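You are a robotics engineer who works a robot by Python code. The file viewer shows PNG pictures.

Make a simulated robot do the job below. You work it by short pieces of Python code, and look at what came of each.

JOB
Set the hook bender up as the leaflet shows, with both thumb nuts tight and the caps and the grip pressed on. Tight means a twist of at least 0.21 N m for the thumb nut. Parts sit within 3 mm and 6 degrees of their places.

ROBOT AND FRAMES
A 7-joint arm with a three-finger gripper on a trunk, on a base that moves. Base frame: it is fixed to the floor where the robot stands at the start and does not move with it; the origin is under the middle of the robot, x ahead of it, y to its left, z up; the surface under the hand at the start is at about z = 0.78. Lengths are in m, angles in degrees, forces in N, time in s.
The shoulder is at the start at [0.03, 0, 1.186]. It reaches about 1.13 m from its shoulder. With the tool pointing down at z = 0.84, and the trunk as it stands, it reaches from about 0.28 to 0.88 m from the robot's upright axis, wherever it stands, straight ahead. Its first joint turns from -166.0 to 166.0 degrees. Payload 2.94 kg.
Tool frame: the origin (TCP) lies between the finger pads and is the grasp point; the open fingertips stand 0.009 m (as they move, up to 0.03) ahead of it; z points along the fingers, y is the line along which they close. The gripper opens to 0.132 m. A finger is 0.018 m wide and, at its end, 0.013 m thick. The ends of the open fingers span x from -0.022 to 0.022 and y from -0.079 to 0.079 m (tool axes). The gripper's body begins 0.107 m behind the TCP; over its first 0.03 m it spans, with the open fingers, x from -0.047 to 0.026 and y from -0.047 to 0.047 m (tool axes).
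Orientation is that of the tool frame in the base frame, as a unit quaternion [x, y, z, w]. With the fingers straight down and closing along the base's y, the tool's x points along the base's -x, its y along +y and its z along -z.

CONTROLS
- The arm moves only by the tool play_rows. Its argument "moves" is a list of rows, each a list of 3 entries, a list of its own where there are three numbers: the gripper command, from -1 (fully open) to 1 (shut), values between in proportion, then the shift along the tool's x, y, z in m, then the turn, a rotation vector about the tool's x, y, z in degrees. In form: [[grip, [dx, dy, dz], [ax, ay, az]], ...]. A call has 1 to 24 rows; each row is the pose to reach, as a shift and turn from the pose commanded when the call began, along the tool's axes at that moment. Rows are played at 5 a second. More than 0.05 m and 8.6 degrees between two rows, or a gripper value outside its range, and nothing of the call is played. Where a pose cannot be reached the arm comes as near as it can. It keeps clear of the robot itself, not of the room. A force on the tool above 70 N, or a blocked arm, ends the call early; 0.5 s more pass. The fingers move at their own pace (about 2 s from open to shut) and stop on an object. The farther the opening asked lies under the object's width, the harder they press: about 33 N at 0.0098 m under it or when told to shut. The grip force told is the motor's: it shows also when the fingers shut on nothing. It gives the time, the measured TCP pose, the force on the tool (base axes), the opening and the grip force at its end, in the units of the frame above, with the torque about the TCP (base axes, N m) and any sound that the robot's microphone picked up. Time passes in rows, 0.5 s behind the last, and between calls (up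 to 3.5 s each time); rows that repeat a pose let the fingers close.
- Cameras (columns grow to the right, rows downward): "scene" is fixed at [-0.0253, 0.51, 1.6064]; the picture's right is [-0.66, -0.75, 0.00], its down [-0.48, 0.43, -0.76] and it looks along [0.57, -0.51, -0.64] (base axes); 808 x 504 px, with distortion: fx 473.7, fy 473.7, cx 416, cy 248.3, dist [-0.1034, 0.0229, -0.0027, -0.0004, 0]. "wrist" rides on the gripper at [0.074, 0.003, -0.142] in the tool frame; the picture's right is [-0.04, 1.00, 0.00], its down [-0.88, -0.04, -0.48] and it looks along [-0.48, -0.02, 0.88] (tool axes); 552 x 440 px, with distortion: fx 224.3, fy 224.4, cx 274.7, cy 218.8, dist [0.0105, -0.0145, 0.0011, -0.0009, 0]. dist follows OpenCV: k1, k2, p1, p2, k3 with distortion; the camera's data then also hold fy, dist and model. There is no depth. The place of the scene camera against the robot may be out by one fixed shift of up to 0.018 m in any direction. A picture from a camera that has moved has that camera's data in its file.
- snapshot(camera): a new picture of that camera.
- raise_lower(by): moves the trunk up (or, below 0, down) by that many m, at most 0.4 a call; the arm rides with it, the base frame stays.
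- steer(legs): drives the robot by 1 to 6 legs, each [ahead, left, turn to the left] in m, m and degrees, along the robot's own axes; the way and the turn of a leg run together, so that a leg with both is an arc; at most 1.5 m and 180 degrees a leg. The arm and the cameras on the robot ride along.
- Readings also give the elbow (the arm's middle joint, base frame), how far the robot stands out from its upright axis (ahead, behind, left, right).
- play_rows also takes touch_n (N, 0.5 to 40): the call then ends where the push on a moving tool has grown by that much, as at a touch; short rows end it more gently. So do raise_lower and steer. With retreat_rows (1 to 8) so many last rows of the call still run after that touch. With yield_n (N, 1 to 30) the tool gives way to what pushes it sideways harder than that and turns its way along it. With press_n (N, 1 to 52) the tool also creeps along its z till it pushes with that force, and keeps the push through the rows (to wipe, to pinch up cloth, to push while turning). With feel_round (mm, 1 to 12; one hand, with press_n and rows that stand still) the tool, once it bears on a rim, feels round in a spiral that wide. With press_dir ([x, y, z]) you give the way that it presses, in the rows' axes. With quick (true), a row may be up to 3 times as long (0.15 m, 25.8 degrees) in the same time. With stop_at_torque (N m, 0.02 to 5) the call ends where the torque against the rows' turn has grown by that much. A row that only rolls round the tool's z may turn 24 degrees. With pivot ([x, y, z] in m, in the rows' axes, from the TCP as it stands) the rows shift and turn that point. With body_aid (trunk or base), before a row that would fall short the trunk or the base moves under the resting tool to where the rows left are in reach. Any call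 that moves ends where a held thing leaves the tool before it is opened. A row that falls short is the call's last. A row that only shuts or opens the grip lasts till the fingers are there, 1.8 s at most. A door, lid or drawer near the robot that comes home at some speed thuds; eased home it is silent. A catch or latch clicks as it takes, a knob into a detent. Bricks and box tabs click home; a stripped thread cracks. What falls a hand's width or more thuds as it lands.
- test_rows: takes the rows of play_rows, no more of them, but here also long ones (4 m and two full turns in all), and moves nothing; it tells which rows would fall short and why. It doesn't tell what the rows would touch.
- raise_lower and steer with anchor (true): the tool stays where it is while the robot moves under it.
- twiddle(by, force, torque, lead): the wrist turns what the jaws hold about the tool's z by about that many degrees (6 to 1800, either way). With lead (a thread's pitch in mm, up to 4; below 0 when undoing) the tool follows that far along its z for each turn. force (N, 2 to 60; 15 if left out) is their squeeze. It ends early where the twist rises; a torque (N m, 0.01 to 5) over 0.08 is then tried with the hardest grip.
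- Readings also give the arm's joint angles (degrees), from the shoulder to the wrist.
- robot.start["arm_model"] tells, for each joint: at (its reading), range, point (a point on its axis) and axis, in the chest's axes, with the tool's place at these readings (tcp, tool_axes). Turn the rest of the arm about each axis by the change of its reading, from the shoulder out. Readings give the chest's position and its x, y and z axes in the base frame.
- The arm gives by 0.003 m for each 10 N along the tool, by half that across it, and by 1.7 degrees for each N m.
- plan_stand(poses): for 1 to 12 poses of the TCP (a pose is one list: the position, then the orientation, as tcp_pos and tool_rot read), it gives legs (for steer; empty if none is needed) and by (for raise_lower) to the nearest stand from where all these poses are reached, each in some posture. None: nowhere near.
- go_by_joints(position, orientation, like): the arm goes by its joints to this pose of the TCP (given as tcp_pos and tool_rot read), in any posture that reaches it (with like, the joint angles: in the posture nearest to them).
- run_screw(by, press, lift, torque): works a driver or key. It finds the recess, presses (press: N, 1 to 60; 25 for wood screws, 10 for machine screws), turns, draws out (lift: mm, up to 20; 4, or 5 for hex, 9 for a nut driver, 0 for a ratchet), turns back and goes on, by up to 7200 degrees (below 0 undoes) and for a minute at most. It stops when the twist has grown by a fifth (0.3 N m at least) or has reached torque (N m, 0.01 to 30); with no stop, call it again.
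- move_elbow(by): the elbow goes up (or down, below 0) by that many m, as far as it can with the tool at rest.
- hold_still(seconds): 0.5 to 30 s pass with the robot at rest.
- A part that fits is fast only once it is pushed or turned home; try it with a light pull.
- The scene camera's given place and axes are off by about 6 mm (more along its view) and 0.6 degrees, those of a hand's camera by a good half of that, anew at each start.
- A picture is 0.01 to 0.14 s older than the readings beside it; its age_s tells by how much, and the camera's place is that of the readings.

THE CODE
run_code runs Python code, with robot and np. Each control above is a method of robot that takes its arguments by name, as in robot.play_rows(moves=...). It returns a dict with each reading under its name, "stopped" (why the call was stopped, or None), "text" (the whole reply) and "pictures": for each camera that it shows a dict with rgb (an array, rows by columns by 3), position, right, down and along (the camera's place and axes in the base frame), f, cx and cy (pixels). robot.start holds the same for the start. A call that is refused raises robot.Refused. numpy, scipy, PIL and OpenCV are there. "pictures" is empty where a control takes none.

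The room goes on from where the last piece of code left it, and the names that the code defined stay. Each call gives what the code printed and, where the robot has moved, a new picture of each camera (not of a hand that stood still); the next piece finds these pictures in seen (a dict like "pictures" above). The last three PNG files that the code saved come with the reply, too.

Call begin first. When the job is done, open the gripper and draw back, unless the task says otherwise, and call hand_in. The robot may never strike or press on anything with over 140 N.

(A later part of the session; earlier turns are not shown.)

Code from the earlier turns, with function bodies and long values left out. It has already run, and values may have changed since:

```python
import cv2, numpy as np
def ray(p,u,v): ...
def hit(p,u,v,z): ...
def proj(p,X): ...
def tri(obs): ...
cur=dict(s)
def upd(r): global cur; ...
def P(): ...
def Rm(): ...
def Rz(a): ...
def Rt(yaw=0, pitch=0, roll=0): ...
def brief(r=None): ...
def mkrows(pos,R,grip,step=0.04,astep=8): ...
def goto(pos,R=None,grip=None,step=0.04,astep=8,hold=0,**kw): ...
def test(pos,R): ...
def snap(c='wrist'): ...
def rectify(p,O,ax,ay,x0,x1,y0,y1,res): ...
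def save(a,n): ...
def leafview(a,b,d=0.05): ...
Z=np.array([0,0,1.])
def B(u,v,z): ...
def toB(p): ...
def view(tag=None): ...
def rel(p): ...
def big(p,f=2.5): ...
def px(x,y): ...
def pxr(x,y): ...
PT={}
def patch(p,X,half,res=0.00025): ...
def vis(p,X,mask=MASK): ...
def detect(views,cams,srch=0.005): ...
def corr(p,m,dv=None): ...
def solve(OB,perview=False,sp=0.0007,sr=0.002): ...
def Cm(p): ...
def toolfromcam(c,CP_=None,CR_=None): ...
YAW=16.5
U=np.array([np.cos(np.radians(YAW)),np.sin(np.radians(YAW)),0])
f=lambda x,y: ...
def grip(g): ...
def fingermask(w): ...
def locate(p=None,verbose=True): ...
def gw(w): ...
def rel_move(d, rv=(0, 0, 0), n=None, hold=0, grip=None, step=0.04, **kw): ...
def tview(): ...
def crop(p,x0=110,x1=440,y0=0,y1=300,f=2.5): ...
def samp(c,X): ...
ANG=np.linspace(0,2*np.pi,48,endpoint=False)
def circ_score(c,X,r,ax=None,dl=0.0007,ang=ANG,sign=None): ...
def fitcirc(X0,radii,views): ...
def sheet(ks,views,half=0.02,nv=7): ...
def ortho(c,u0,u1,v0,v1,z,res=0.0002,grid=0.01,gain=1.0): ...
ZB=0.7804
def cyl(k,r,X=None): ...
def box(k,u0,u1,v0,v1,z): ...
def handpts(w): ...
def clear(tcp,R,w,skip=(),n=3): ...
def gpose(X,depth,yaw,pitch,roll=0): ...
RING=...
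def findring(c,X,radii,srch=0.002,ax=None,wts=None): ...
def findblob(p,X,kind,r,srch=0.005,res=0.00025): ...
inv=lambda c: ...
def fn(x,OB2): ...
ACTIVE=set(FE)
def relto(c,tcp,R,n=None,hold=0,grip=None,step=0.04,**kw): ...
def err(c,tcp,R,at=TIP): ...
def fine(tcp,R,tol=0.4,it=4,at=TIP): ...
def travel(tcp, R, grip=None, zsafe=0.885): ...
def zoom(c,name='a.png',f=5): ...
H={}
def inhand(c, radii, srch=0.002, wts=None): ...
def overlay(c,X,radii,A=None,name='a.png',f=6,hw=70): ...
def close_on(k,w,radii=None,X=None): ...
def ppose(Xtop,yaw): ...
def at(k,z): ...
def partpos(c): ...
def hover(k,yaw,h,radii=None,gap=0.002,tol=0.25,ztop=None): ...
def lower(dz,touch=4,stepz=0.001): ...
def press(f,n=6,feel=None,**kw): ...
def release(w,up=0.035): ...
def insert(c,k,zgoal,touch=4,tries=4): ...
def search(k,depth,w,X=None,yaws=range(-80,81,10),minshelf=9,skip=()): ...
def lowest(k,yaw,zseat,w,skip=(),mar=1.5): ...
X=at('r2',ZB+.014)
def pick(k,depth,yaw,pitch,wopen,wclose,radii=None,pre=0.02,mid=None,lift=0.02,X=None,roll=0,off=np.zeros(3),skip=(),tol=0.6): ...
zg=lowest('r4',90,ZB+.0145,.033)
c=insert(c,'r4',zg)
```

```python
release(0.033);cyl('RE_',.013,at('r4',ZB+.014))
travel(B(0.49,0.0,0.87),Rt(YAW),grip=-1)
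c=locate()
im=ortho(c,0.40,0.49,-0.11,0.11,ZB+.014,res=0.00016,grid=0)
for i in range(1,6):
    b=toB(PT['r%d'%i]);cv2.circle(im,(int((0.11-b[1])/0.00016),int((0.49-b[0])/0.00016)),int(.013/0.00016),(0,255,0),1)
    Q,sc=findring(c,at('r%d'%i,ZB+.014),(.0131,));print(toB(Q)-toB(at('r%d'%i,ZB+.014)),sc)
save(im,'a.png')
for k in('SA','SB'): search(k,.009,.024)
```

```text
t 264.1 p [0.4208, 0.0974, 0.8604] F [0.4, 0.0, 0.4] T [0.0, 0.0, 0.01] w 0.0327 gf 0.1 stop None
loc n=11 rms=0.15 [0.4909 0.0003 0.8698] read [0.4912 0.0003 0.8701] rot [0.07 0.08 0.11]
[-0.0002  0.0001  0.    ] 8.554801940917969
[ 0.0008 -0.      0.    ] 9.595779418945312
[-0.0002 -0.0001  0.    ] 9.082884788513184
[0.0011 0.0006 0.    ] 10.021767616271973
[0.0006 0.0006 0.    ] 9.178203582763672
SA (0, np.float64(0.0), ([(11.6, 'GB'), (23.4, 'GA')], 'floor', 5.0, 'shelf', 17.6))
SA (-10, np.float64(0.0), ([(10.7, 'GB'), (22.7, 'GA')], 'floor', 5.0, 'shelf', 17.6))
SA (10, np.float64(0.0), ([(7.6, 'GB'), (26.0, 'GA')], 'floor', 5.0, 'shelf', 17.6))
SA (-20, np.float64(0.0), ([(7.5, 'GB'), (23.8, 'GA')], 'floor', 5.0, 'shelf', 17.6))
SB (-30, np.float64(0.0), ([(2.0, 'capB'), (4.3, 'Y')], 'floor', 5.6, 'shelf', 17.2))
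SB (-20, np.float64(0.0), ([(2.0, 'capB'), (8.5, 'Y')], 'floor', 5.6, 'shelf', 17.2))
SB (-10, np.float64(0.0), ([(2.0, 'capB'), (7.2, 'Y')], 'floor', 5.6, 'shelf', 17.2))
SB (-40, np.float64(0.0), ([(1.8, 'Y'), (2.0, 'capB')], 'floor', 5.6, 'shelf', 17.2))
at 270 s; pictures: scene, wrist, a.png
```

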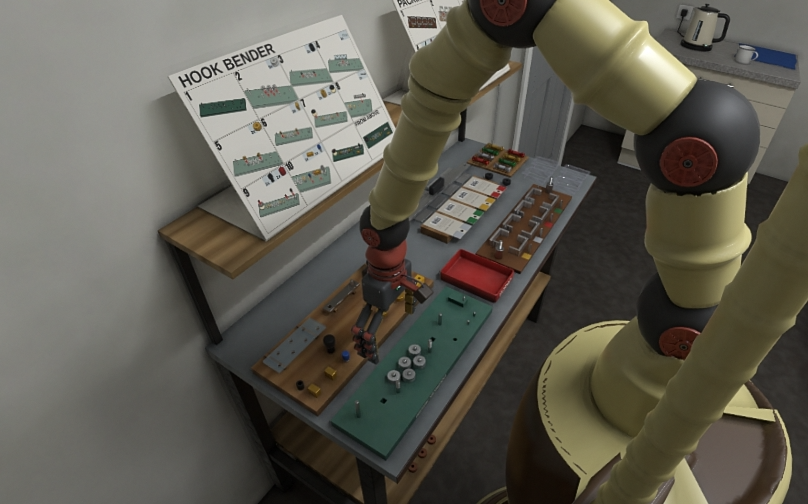

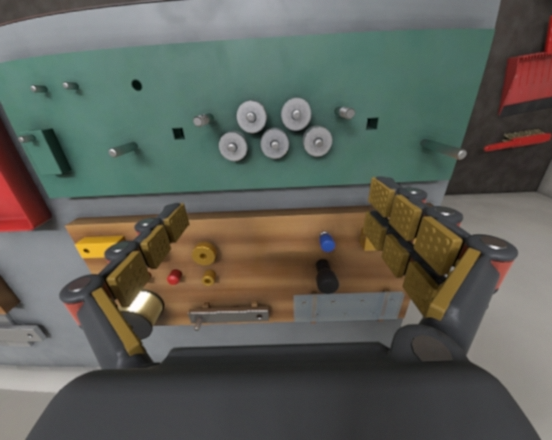

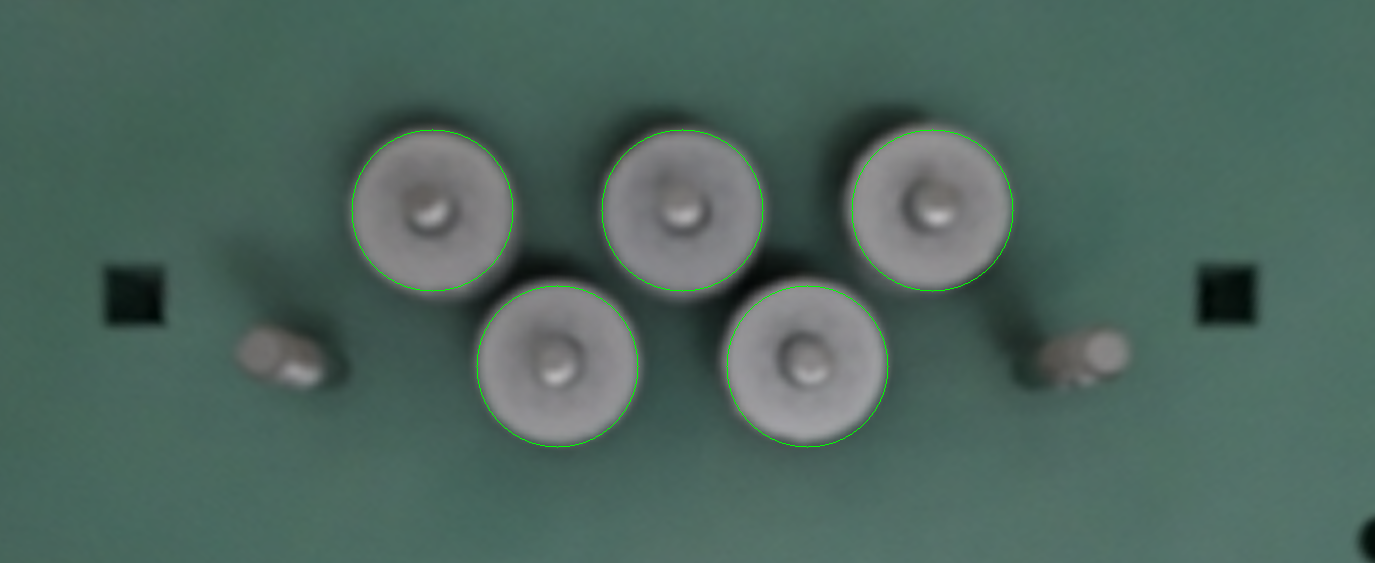

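```python
PT['sL']=B(.4314,.0608,.819);PT['sR']=B(.4314,-.0592,.819);cyl('studL',.004,PT['sL']);cyl('studR',.004,PT['sR'])
def ysearch(k,z,w,skip=(),yaws=range(-150,151,10)):
    out=[(clear(*ppose(at(k,z),y),w,skip=[k,*skip],n=2),y) for y in yaws]
    for cl,y in sorted(out,key=lambda o:-o[0][0][0][0])[:6]: print(y,cl)
c=pick('SA',.010,0,0,.026,.007,RING['SA'])
ysearch('sL',ZB+.015,.021,skip=['studL'])
```

```text
SA ([(12.6, 'GB'), (22.6, 'GA'), (32.8, 'cover')], 'floor', 4.0, 'shelf', 17.6)
  n 1 err mm [-2.76  1.64  1.03] deg [-0.16 -0.18  0.16]
  n 1 err mm [ 0.15 -0.17 -0.63] deg [-0.08 -0.26  0.17]
  n 1 err mm [-0.36  0.21 -0.56] deg [0.08 0.28 0.12]
  at grasp (array([ 0.2233, -0.2063, -1.6043]), array([0.1485, 0.3055, 0.0543]))
t 278.9 p [0.531, 0.3255, 0.8128] F [0.3, 0.2, -0.5] T [0.0, -0.02, 0.02] w 0.0132 gf 18.2 stop None
loc n=0 rms=0.00 [0.603  0.1617 0.8133] read [0.6016 0.1613 0.8128] rot [-0.15 -0.13  0.09]
  expected mm [ 0.59 -0.09 18.86]
  in hand mm [-0.57  0.55 18.86] score 8.7
t 280.3 p [0.5322, 0.3267, 0.8331] F [0.5, 0.2, -0.7] T [0.0, 0.0, -0.01] w 0.0132 gf 17.8 stop None
  in hand mm [-1.51 -2.54 18.85] score 8.4
-40 ([(3.8, 'RC_'), (6.2, 'RB_')], 'floor', 4.1, 'shelf', 189.1)
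-30 ([(3.1, 'RB_'), (8.1, 'RC_')], 'floor', 4.1, 'shelf', 189.6)
0 ([(2.3, 'RB_'), (4.5, 'RC_')], 'floor', 4.1, 'shelf', 190.8)
-20 ([(2.1, 'RB_'), (9.1, 'r2')], 'floor', 4.1, 'shelf', 190.0)
-10 ([(2.1, 'RB_'), (7.6, 'RC_')], 'floor', 4.1, 'shelf', 190.4)
110 ([(1.1, 'RB_'), (3.9, 'RC_')], 'floor', 4.1, 'shelf', 189.5)
at 280 s; pictures: scene, wrist, pick.png
```

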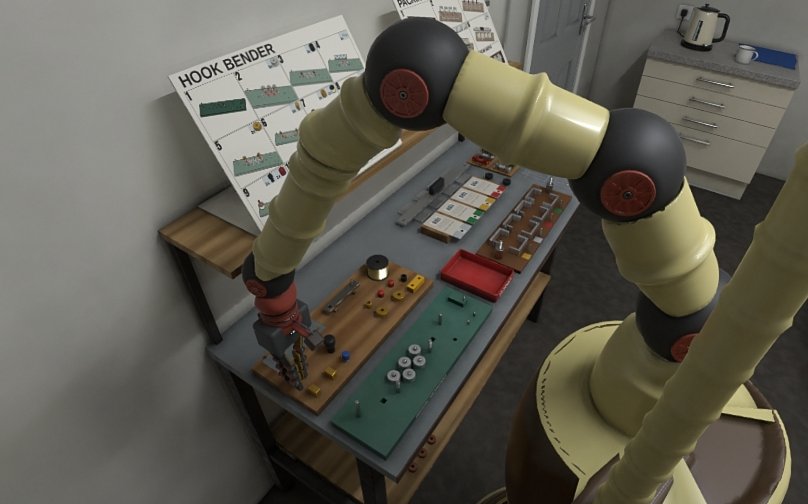

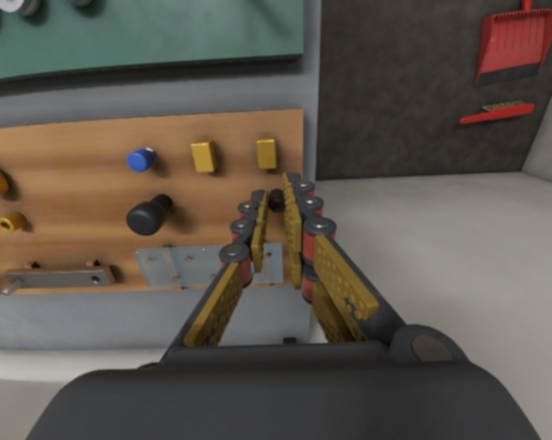

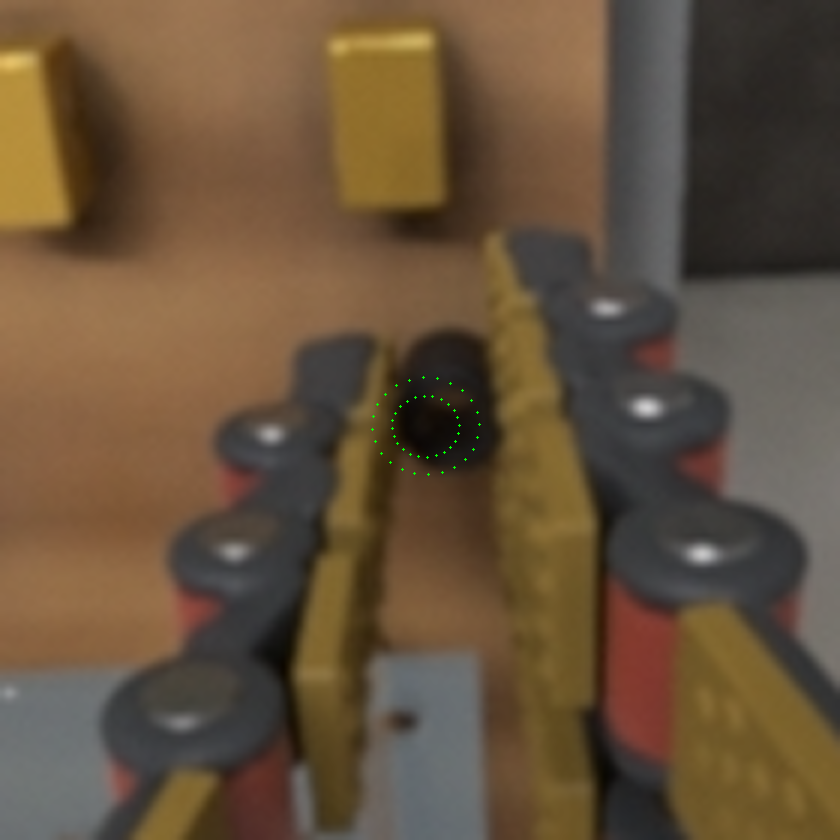

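```python
def silfit(c,rt,rb,h,y=0.0004,srch=0.003,name='pick.png',show=True,gam=0.6):
    A=c['R']@H['R'];ax=A[:,2];xh=c['R'][:,0]-ax*(ax@c['R'][:,0]);xh/=np.linalg.norm(xh);yh=np.cross(xh,ax)*np.sign(np.cross(xh,ax)@c['R'][:,1])
    p=H['p'].copy();p[1]=y;X0=c['t']+c['R']@p
    far=np.radians(np.linspace(135,225,15));near=np.radians(np.linspace(-45,45,15))
    ds=np.arange(-srch,srch,0.0001)
    s1=np.array([circ_score(c,X0+d*xh,rt,(xh,yh),ang=far) for d in ds]);s2=np.array([circ_score(c,X0+d*xh-h*ax,rb,(xh,yh),ang=near) for d in ds])
    d1,d2=ds[s1.argmax()],ds[s2.argmax()];d=(d1+d2)/2
    H['p']=c['R'].T@(X0+d*xh-c['t']);print('  sil top %.1f bottom %.1f scores %.1f %.1f'%(d1*1e3,d2*1e3,s1.max(),s2.max()),'in hand',np.round(H['p']*1e3,2))
    if show:
        X=X0+d*xh;u,v=proj(c,X)[0];hw=36;f=12;x0,y0=int(u)-hw,int(v)-hw
        im=cv2.resize(c['rgb'][y0:y0+2*hw,x0:x0+2*hw],None,fx=f,fy=f,interpolation=cv2.INTER_CUBIC);im=(255*(im/255.)**gam).astype(np.uint8)
        for XX,r,an in((X,rt,ANG),(X-h*ax,rb,near)):
            for q in proj(c,XX+r*(np.cos(an)[:,None]*xh+np.sin(an)[:,None]*yh)): cv2.circle(im,(int(round((q[0]-x0+.5)*f-.5)),int(round((q[1]-y0+.5)*f-.5))),2,(0,255,0),-1)
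        save(im,name)
H['p'][0]=0.0003
silfit(c,.007,.007,.0147)
```

```text
sil top -1.4 bottom -0.9 scores 5.9 7.9 in hand [-0.85  0.4  18.85]
at 280 s; pictures: pick.png
```

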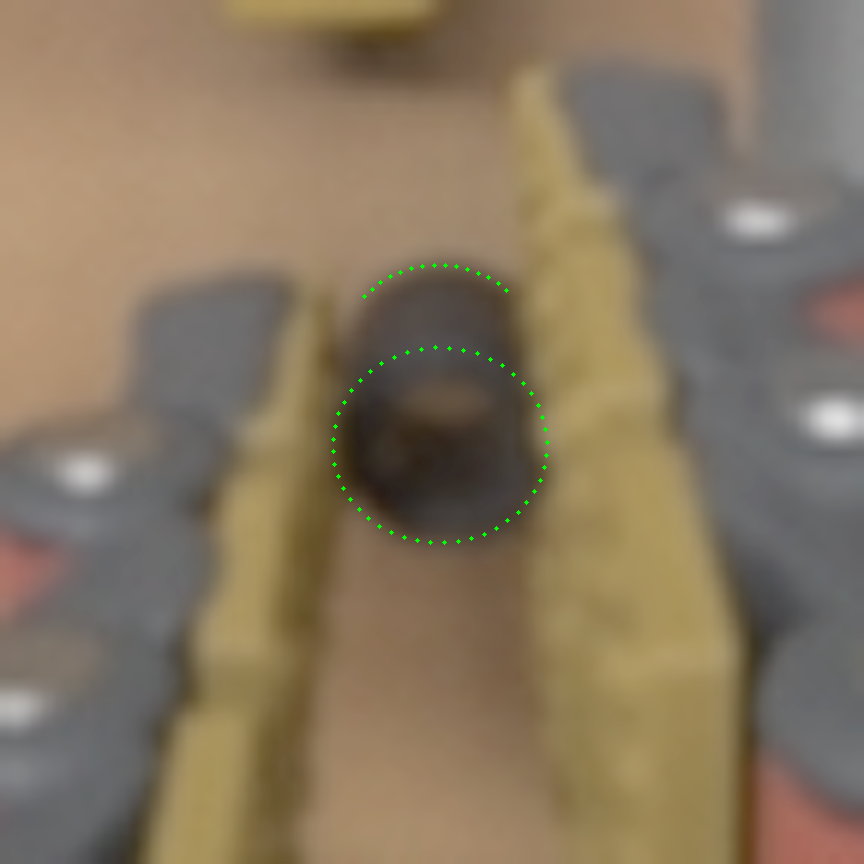

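```python
ACTIVE.discard('studL')
def travel(tcp,R,grip=None,zsafe=0.89):
    p=P()
    if p[2]<zsafe-0.003:
        z=Rm()[:,2];goto(p-z*(zsafe-p[2])/-z[2],Rm())
    top=tcp-R[:,2]*max(0,(zsafe-tcp[2]))/-R[2,2]
    goto(top,R,grip=grip)
    return goto(tcp,R,hold=2)
c=hover('sL',-35,.015,None,tol=0.35);silfit(c,.007,.007,.0147)
c=insert(c,'sL',0.822,tries=3);silfit(c,.007,.007,.0147,name='a.png')
```

```text
n 7 err mm [0.05 0.26 0.87] deg [0.   0.01 0.2 ]
  n 6 err mm [-0.21 -0.22 -0.65] deg [-0.09  0.04 -0.36]
  sil top -0.0 bottom -0.1 scores 9.2 7.7 in hand [-0.9   0.4  18.85]
t 288.3 p [0.3961, 0.1822, 0.8514] F [-0.8, 0.7, 0.1] T [-0.02, 0.01, 0.01] w 0.0132 gf 18.1 stop stopped in row 6: the force on the tool changed by as much as was asked; the commanded pose now lies on the row's line, as far along as the tool got
  part top [0.4318 0.0612 0.8326] n 5
t 291.6 p [0.3941, 0.1811, 0.8396] F [-0.2, -0.2, 0.4] T [0.02, 0.03, 0.01] w 0.0132 gf 18.1 stop None
  part top [0.4317 0.0605 0.821 ] n 5
  sil top -0.1 bottom 0.2 scores 9.5 6.1 in hand [-0.85  0.4  18.85]
at 292 s; pictures: scene, wrist, pick.png, a.png
```

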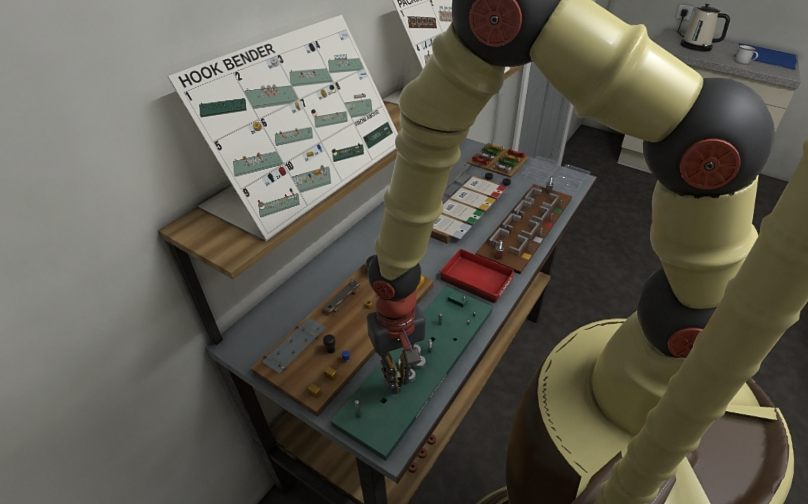

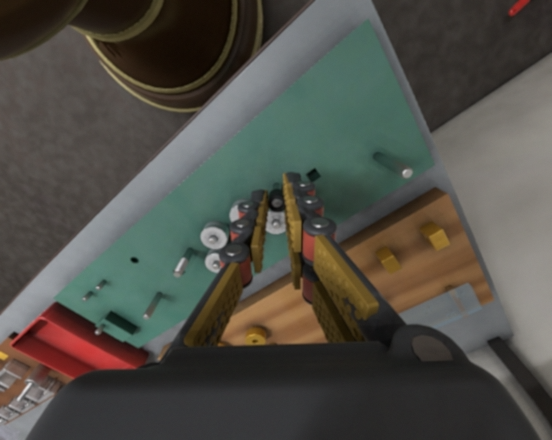

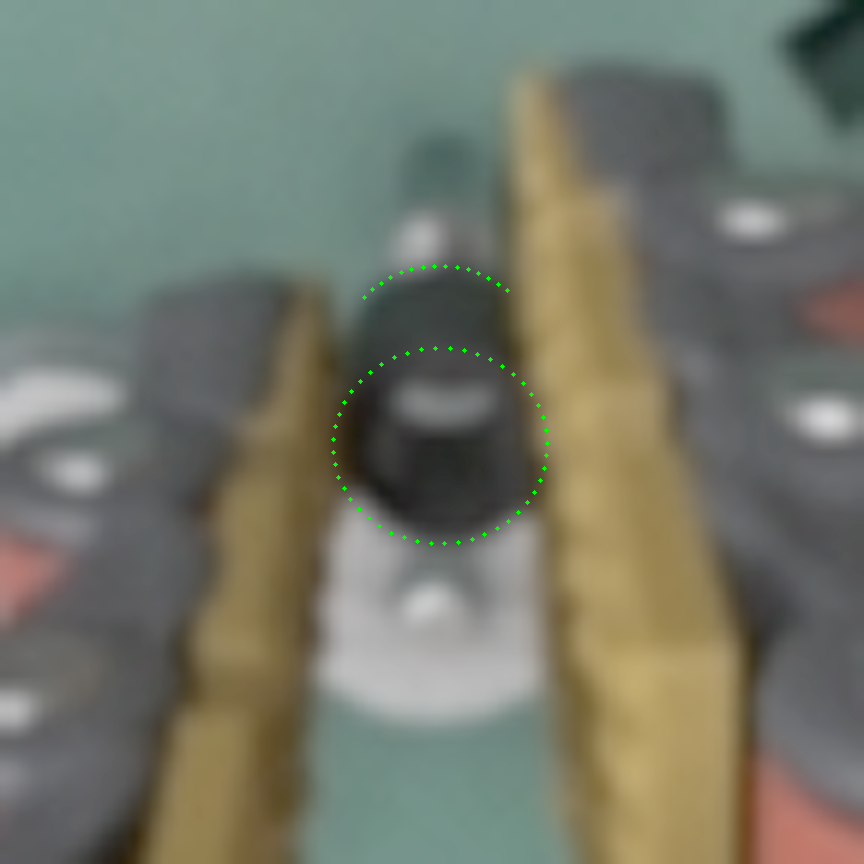

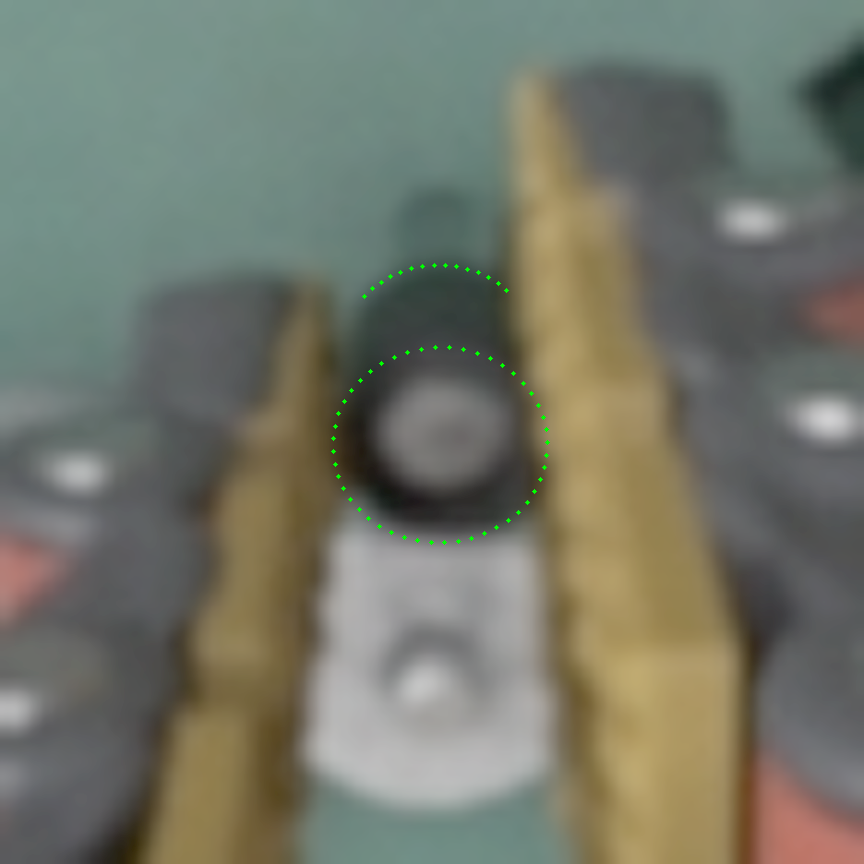

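```python
c=insert(c,'sL',ZB+.0152,tries=3)
release(0.021,up=0.045);cyl('SA_',.007,at('sL',ZB+.015));ACTIVE.add('studL')
c=locate();overlay(c,at('sL',ZB+.015),[.007])
c=pick('SB',.009,-20,0,.022,.007,None)
silfit(c,.007,.007,.0147)
ysearch('sR',ZB+.015,.021,skip=['studR'],yaws=range(-120,171,10))
```

```text
t 294.2 p [0.3955, 0.1805, 0.8314] F [1.2, -0.2, 0.6] T [-0.01, 0.01, 0.02] w 0.0132 gf 17.7 stop stopped in row 11: the force on the tool changed by as much as was asked; the commanded pose now lies on the row's line, as far along as the tool got
  part top [0.4317 0.0604 0.813 ] n 4
t 295.8 p [0.3955, 0.1808, 0.8315] F [0.0, 0.0, -0.7] T [-0.01, 0.0, -0.02] w 0.0132 gf 18.4 stop stopped in row 3: the force on the tool changed by as much as was asked; the commanded pose now lies on the row's line, as far along as the tool got
  part top [0.4316 0.0608 0.8131] n 5
t 297.3 p [0.3954, 0.1807, 0.8315] F [0.9, -0.4, 0.4] T [0.01, 0.01, 0.02] w 0.0132 gf 17.9 stop stopped in row 3: the force on the tool changed by as much as was asked; the commanded pose now lies on the row's line, as far along as the tool got
  part top [0.4315 0.0606 0.8131] n 5
t 300.3 p [0.3938, 0.1816, 0.8761] F [-0.3, 0.3, 0.3] T [-0.01, -0.02, 0.05] w 0.0203 gf 0.0 stop None
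loc n=8 rms=0.15 [0.4295 0.0613 0.8766] read [0.4292 0.0623 0.8761] rot [-0.31 -0.48 35.43]
SB ([(2.0, 'capB'), (8.6, 'Y'), (9.2, 'spool')], 'floor', 5.6, 'shelf', 17.2)
  n 6 err mm [ 0.48 -1.14 -2.35] deg [-0.09 -0.09  0.16]
  n 6 err mm [-0.32  0.05  0.01] deg [-0.   -0.06 -0.28]
  n 6 err mm [ 0.2  -0.32  1.74] deg [-0.08  0.01  0.24]
  n 6 err mm [-0.15  0.42  0.01] deg [ 0.21 -0.18 -0.29]
  at grasp (array([-0.828 , -0.9044, -0.0695]), array([-0.0987,  0.1704,  0.2216]))
t 311.3 p [0.6381, -0.0349, 0.8159] F [-0.2, 0.6, -0.1] T [0.01, -0.02, 0.03] w 0.0128 gf 15.5 stop None
loc n=5 rms=0.12 [ 0.6023 -0.2153  0.8149] read [ 0.6019 -0.2147  0.8159] rot [ 0.21  0.22 19.83]
  expected mm [-0.13  1.35 19.96]
t 312.7 p [0.6398, -0.0355, 0.8355] F [0.3, 0.1, -0.7] T [0.02, 0.01, 0.0] w 0.0128 gf 16.0 stop None
  sil top -0.4 bottom -0.1 scores 6.7 7.6 in hand [-0.38  0.4  19.96]
90 ([(3.1, 'RE_'), (5.7, 'RA_')], 'floor', 5.1, 'shelf', 189.2)
100 ([(2.4, 'RA_'), (5.1, 'RE_')], 'floor', 5.1, 'shelf', 189.3)
-120 ([(0.3, 'RA_'), (4.7, 'RE_')], 'floor', 5.1, 'shelf', 188.4)
80 ([(0.1, 'RE_'), (8.2, 'RA_')], 'floor', 5.1, 'shelf', 189.1)
50 ([(-1.6, 'RA_'), (-1.5, 'RE_')], 'floor', 5.1, 'shelf', 188.6)
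110 ([(-1.6, 'RA_'), (7.4, 'r5')], 'floor', 5.1, 'shelf', 189.4)
at 313 s; pictures: scene, wrist, a.png, pick.png
```

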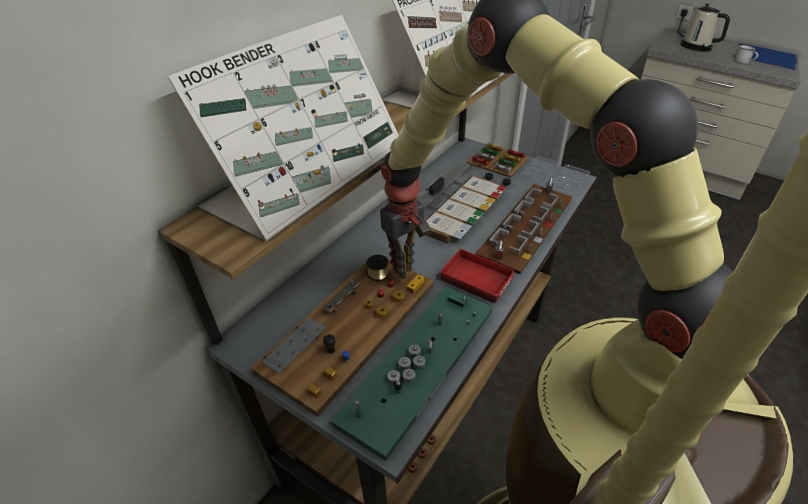

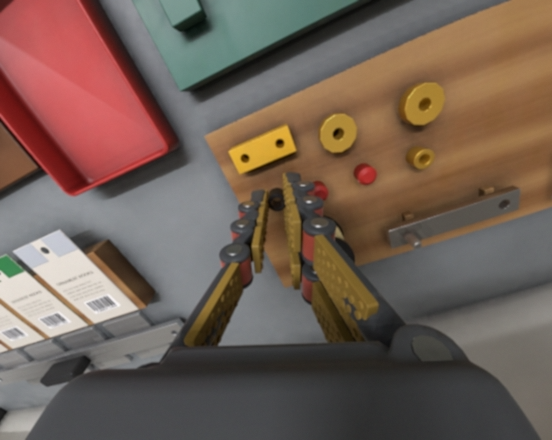

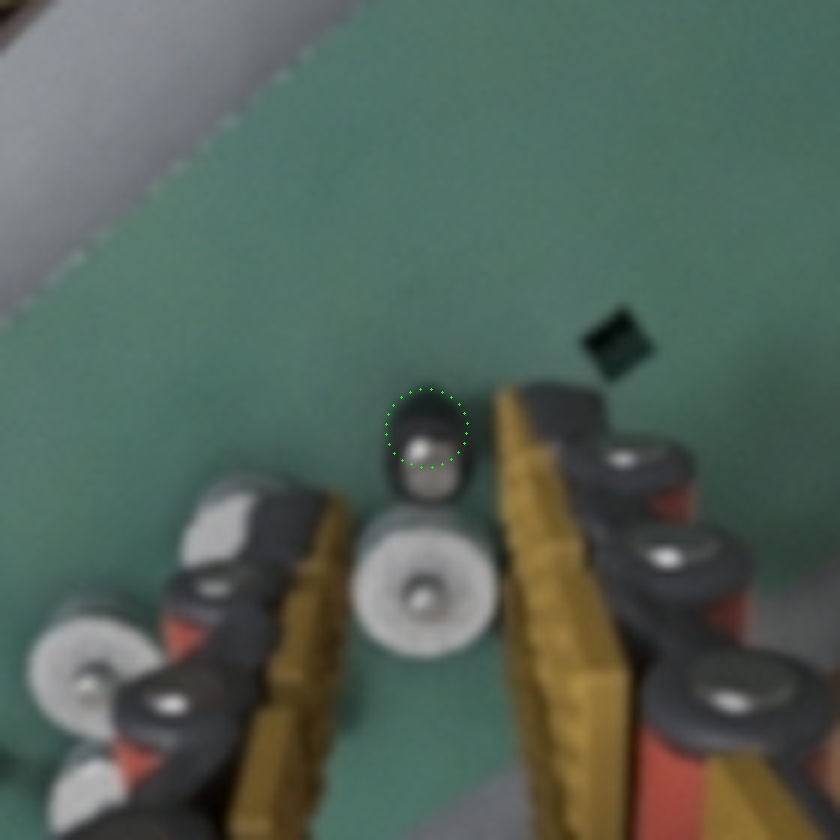

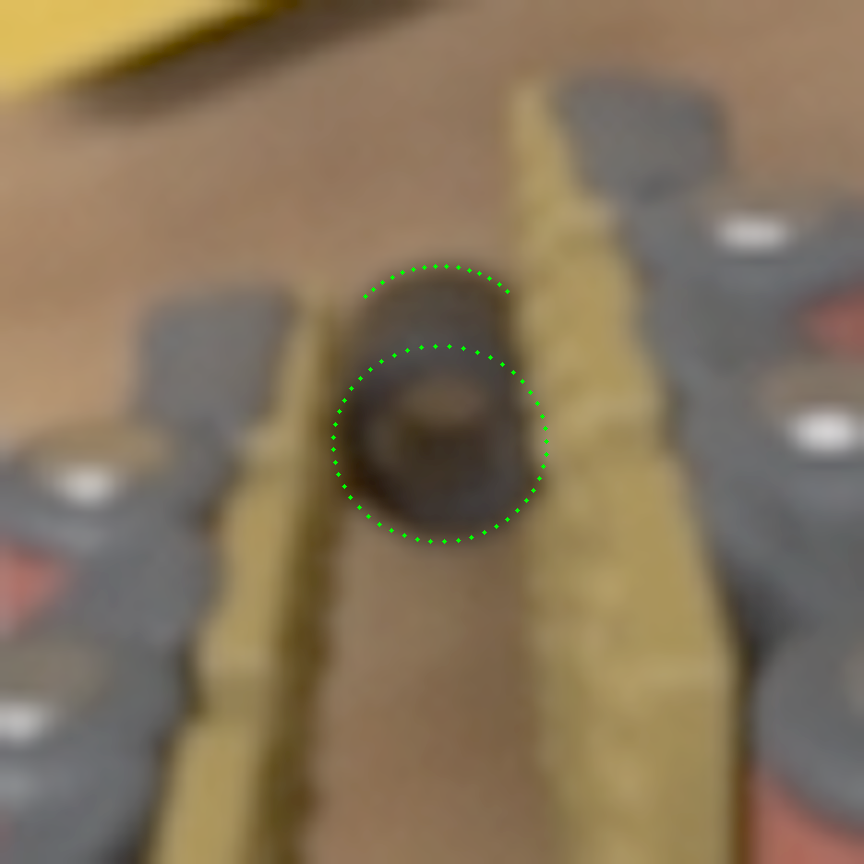

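```python
ACTIVE.discard('studL')
travel(B(0.44,-0.005,0.89),Rt(YAW+90,0))
goto(B(0.44,0.085,0.895),Rt(YAW+90,35),hold=3)
c=locate()
def side(c,X,half=0.025,z0=0.775,z1=0.83,res=0.0001,gam=0.7):
    d=X-c['position'];d[2]=0;d/=np.linalg.norm(d);a=np.cross(d,Z)
    O=X.copy();O[2]=0
    im=rectify(c,O,a,Z,-half,half,z0,z1,res);im=(255*(im/255.)**gam).astype(np.uint8)
    for z in np.arange(np.ceil(z0*200)/200,z1,0.005):
        j=int((z1-z)/res);cv2.line(im,(0,j),(12,j),(255,255,0),1);cv2.putText(im,'%d'%round(z*1e3),(14,j+4),0,0.4,(255,255,0),1)
    return im
S=snap('scene')
save(np.hstack([side(c,PT['sL']),side(c,PT['sR']),cv2.resize(S['rgb'][335:400,380:445],(550,550),interpolation=cv2.INTER_CUBIC)[:len(side(c,PT['sL']))]]),'a.png')
```

```text
loc n=1 rms=0.03 [0.4423 0.0857 0.8929] read [0.4425 0.0861 0.8931] rot [-27.26 -27.36 -87.01]
at 321 s; pictures: scene, wrist, a.png
```

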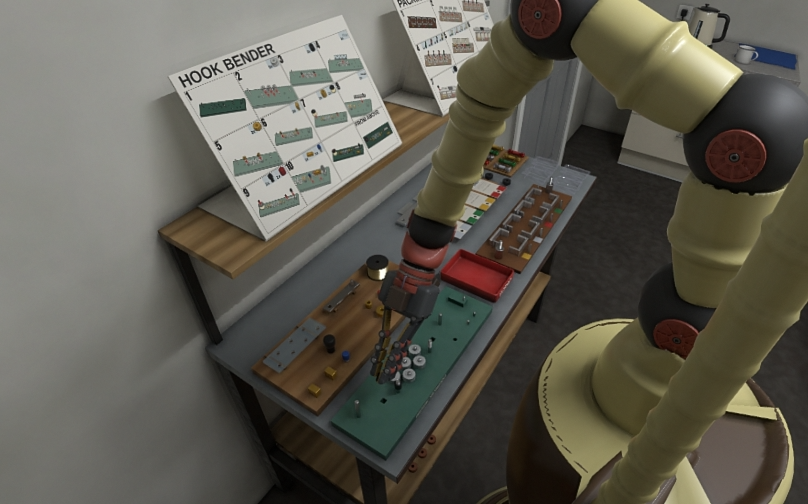

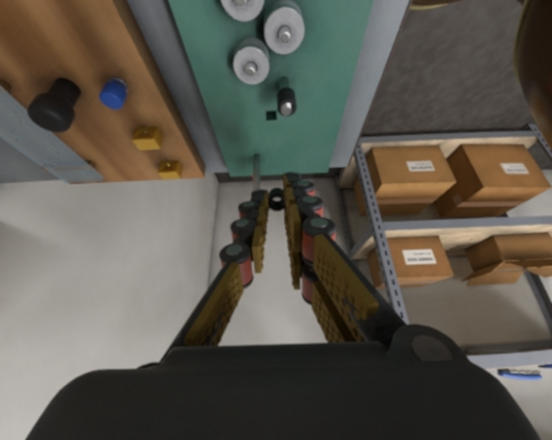

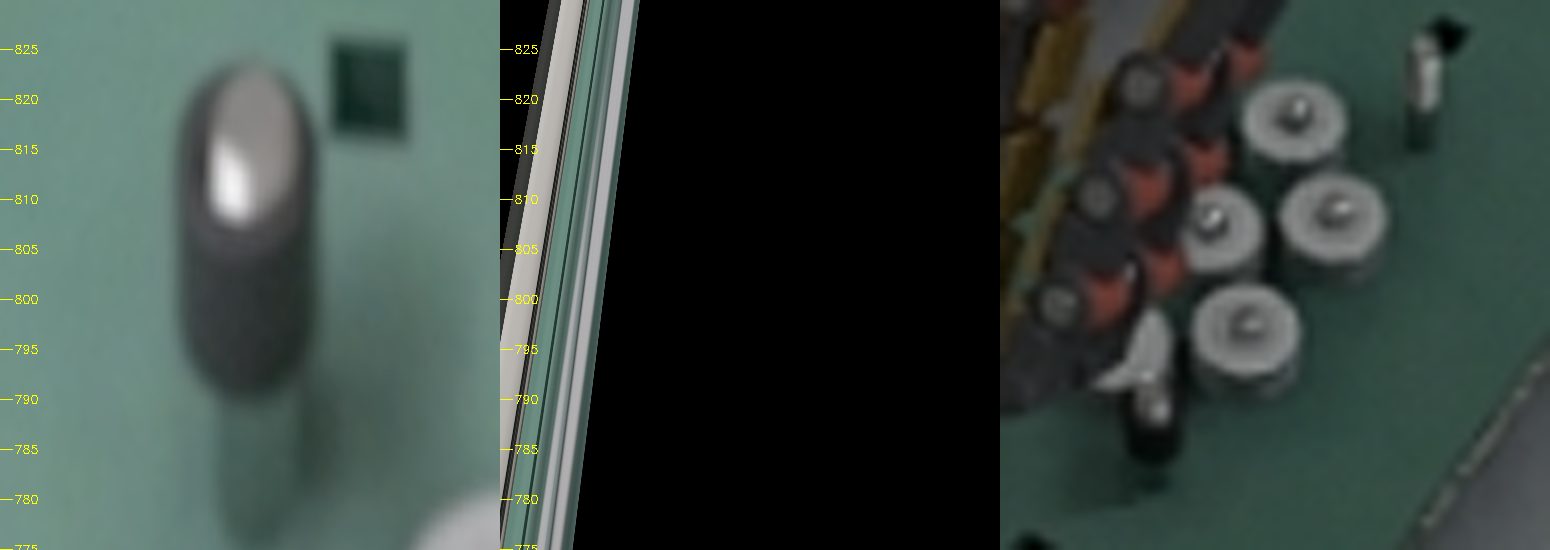

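```python
ACTIVE.discard('studR');cyl('SA_',.007,at('sL',.814))
goto(B(0.44,0.0,0.90),Rt(YAW+90,0),grip=gw(0.003))
c=hover('sR',90,.015,None,tol=0.35);silfit(c,.007,.007,.0147)
c=insert(c,'sR',0.820,tries=3);silfit(c,.007,.007,.0147,name='a.png')
c=lower(0.012)
```

```text
n 8 err mm [ 0.26  0.25 -0.27] deg [ 0.01 -0.21 -0.06]
  sil top -0.3 bottom 0.2 scores 7.0 7.2 in hand [-0.43  0.4  19.96]
t 328.9 p [0.4312, 0.0649, 0.8404] F [2.9, -1.0, 0.5] T [-0.01, -0.06, 0.02] w 0.0125 gf 32.2 stop None
  part top [ 0.4314 -0.0587  0.8208] n 8
  sil top -0.2 bottom -0.0 scores 5.2 5.4 in hand [-0.53  0.4  19.96]
t 331.3 p [0.4297, 0.0665, 0.8341] F [-0.2, -0.1, 2.3] T [-0.01, -0.02, -0.01] w 0.0125 gf 33.3 stop stopped in row 10: the force on the tool changed by as much as was asked; the commanded pose now lies on the row's line, as far along as the tool got
  part top [ 0.4314 -0.0588  0.8134] n 7
at 331 s; pictures: scene, wrist, pick.png, a.png
```

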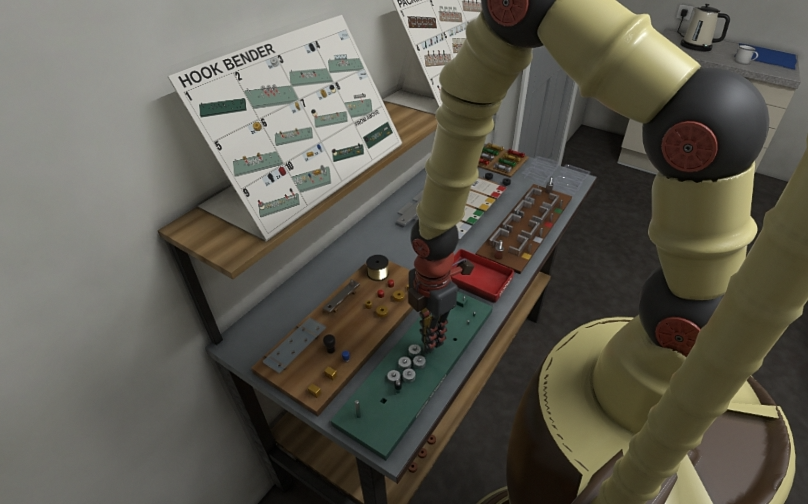

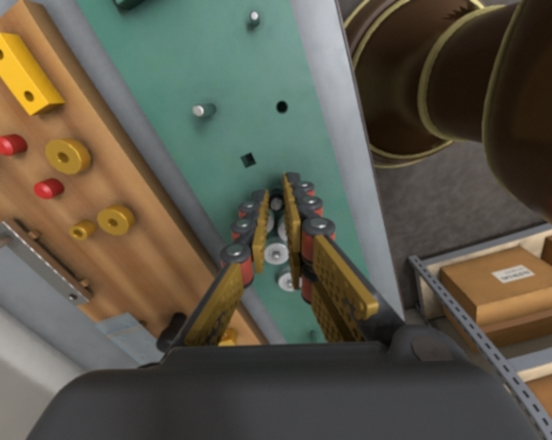

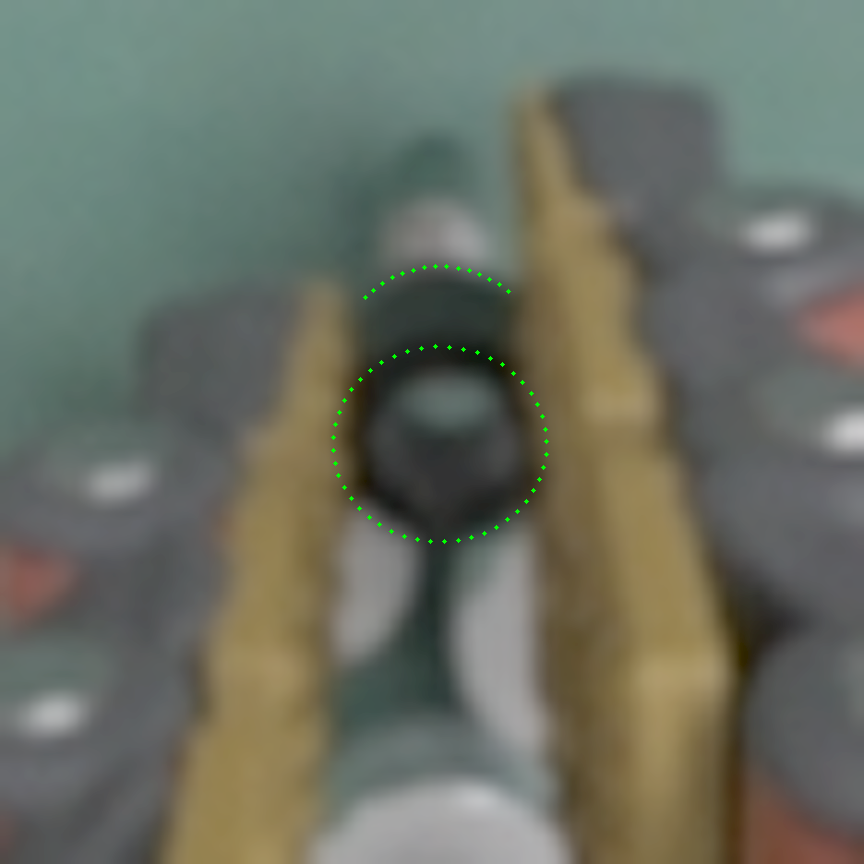

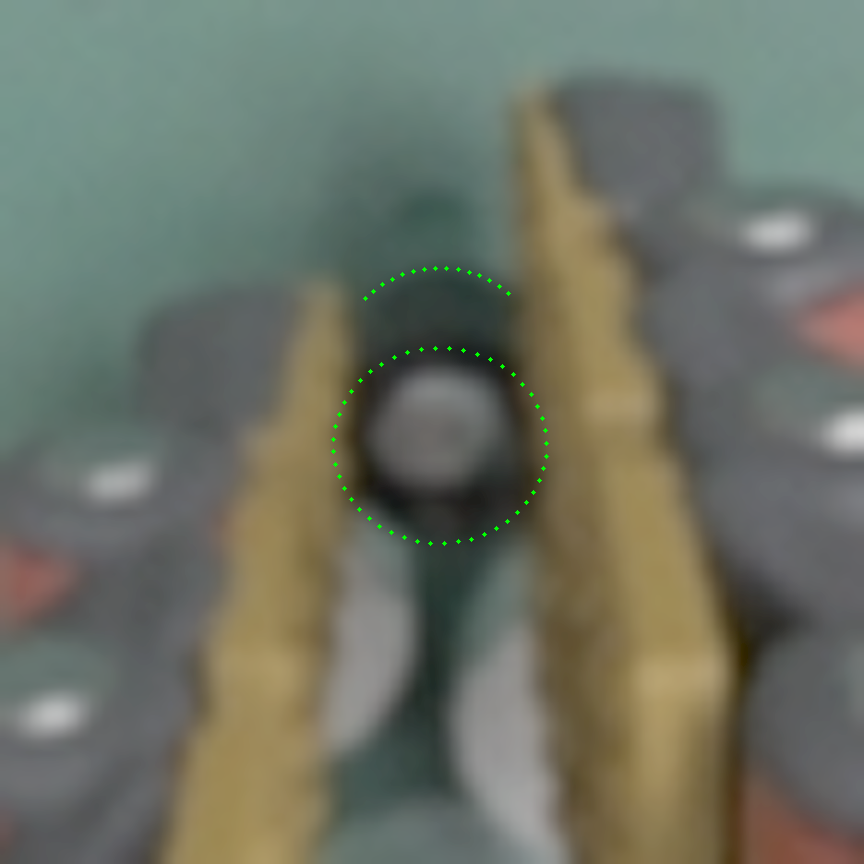

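```python
c=press(8,feel=1);print([l for l in cur['text'].split('\n') if 'went' in l or 'stop' in l or 'feel' in l or 'sound' in l]);silfit(c,.007,.007,.0147,name='a.png')
```

```text
t 339.8 p [0.4306, 0.0665, 0.8149] F [0.9, 0.6, -0.2] T [-0.07, -0.05, 0.01] w 0.0125 gf 33.0 stop stopped in row 6: it sank and bears again, or is held from two sides; the commanded pose is now the measured one
  part top [ 0.4323 -0.0586  0.7947] n 6 tilt [ 0.1 -0.1 90.7]
['the tool went since the first touch: [0.0007, 0.0004, -0.0185]', 'stopped in row 6: it sank and bears again, or is held from two sides; the commanded pose is now the measured one']
  sil top 2.9 bottom 0.3 scores 4.5 4.1 in hand [ 1.07  0.4  19.96]
at 340 s; pictures: scene, wrist, a.png
```

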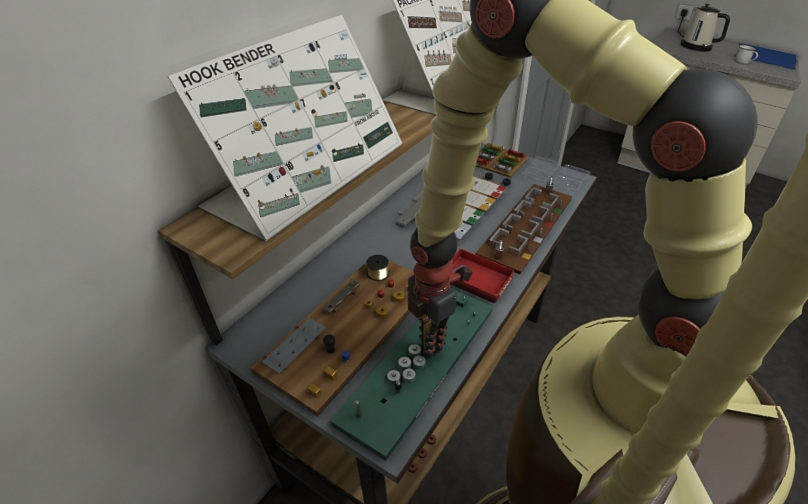

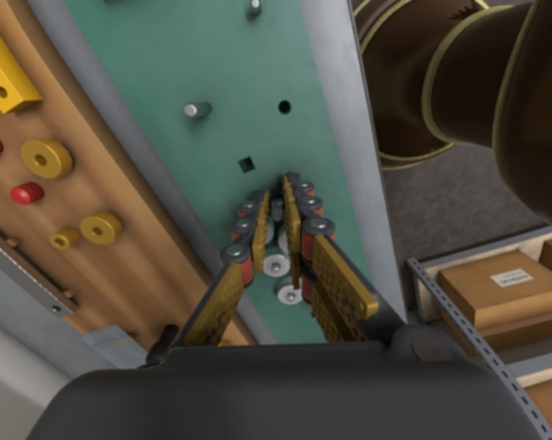

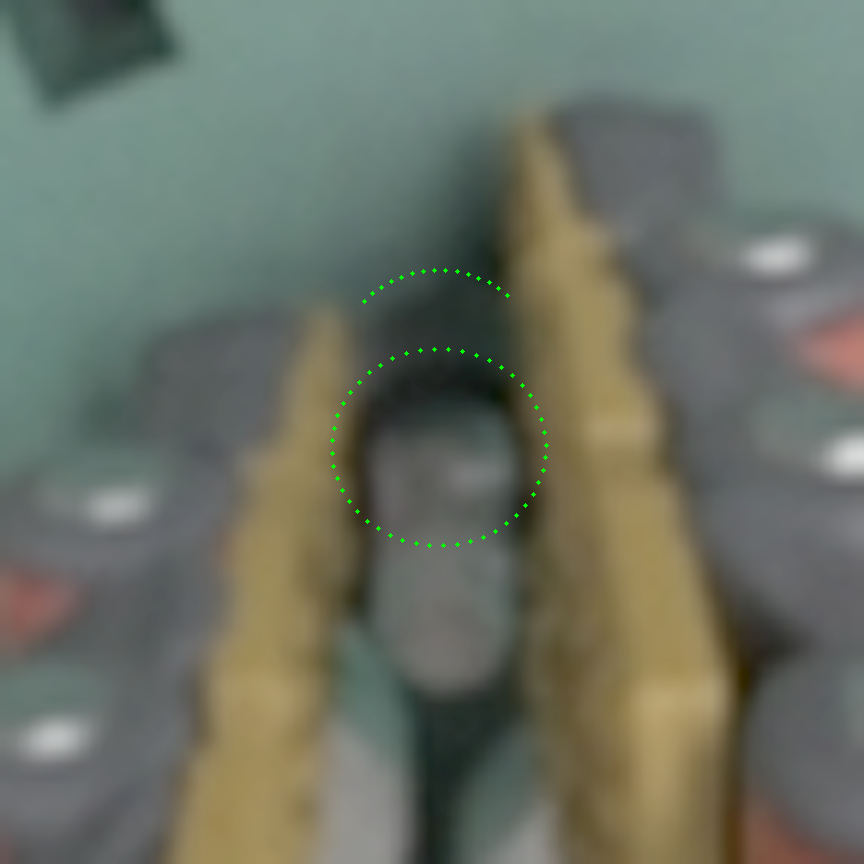

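```python
release(0.021,up=0.045);cyl('SB_',.007,at('sR',ZB+.015))
X=at('sL',0.8135);tcp,R=gpose(X,.0105,-35,0)
travel(tcp+0.02*Z,R,grip=gw(0.024));c=fine(tcp+0.02*Z,R,tol=0.5)
r=relto(c,tcp,R,n=8,hold=2,touch_n=4);c=fine(tcp,R,tol=0.4,it=2)
c=close_on('SA_',0.003,None,X)
c=press(8,feel=1);print([l for l in cur['text'].split('\n') if 'went' in l or 'stop' in l or 'feel' in l or 'sound' in l]);zoom(c)
```

```text
t 342.8 p [0.432, 0.0659, 0.8595] F [-1.0, -0.2, 0.7] T [-0.03, -0.03, 0.03] w 0.0204 gf 0.1 stop None
  n 5 err mm [-0.93 -0.23 -0.84] deg [-0.03  0.19  0.46]
  n 6 err mm [0.8  0.44 0.39] deg [ 0.22 -0.06 -0.27]
  n 6 err mm [-0.69 -0.37 -0.23] deg [ 0.14 -0.02  0.21]
  n 6 err mm [-0.03  0.83 -0.14] deg [-0.28  0.1  -0.02]
  n 6 err mm [ 0.73 -1.15 -0.21] deg [-0.21  0.11  0.02]
  n 4 err mm [-0.4  -0.27 -0.1 ] deg [ 0.13 -0.1   0.04]
  n 4 err mm [-0.29 -0.21 -0.  ] deg [ 0.13 -0.12  0.03]
t 356.5 p [0.3948, 0.1807, 0.8342] F [1.2, 0.2, -0.2] T [-0.01, -0.01, -0.01] w 0.0135 gf 30.6 stop None
loc n=5 rms=0.21 [0.4311 0.0606 0.8332] read [0.4299 0.0611 0.8342] rot [-0.06 -0.06 34.98]
  expected mm [-0.1   0.35 19.71]
t 360.6 p [0.3962, 0.1808, 0.8136] F [-0.3, -1.0, -0.2] T [-0.02, 0.0, -0.01] w 0.0132 gf 30.5 stop stopped in row 6: it sank and bears again, or is held from two sides; the commanded pose is now the measured one
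  part top [0.4318 0.0606 0.7942] n 4 tilt [-0.2 -0.1  0. ]
['the tool went since the first touch: [0.0002, -0.0004, -0.0064]', 'stopped in row 6: it sank and bears again, or is held from two sides; the commanded pose is now the measured one']
at 361 s; pictures: scene, wrist, a.png
```

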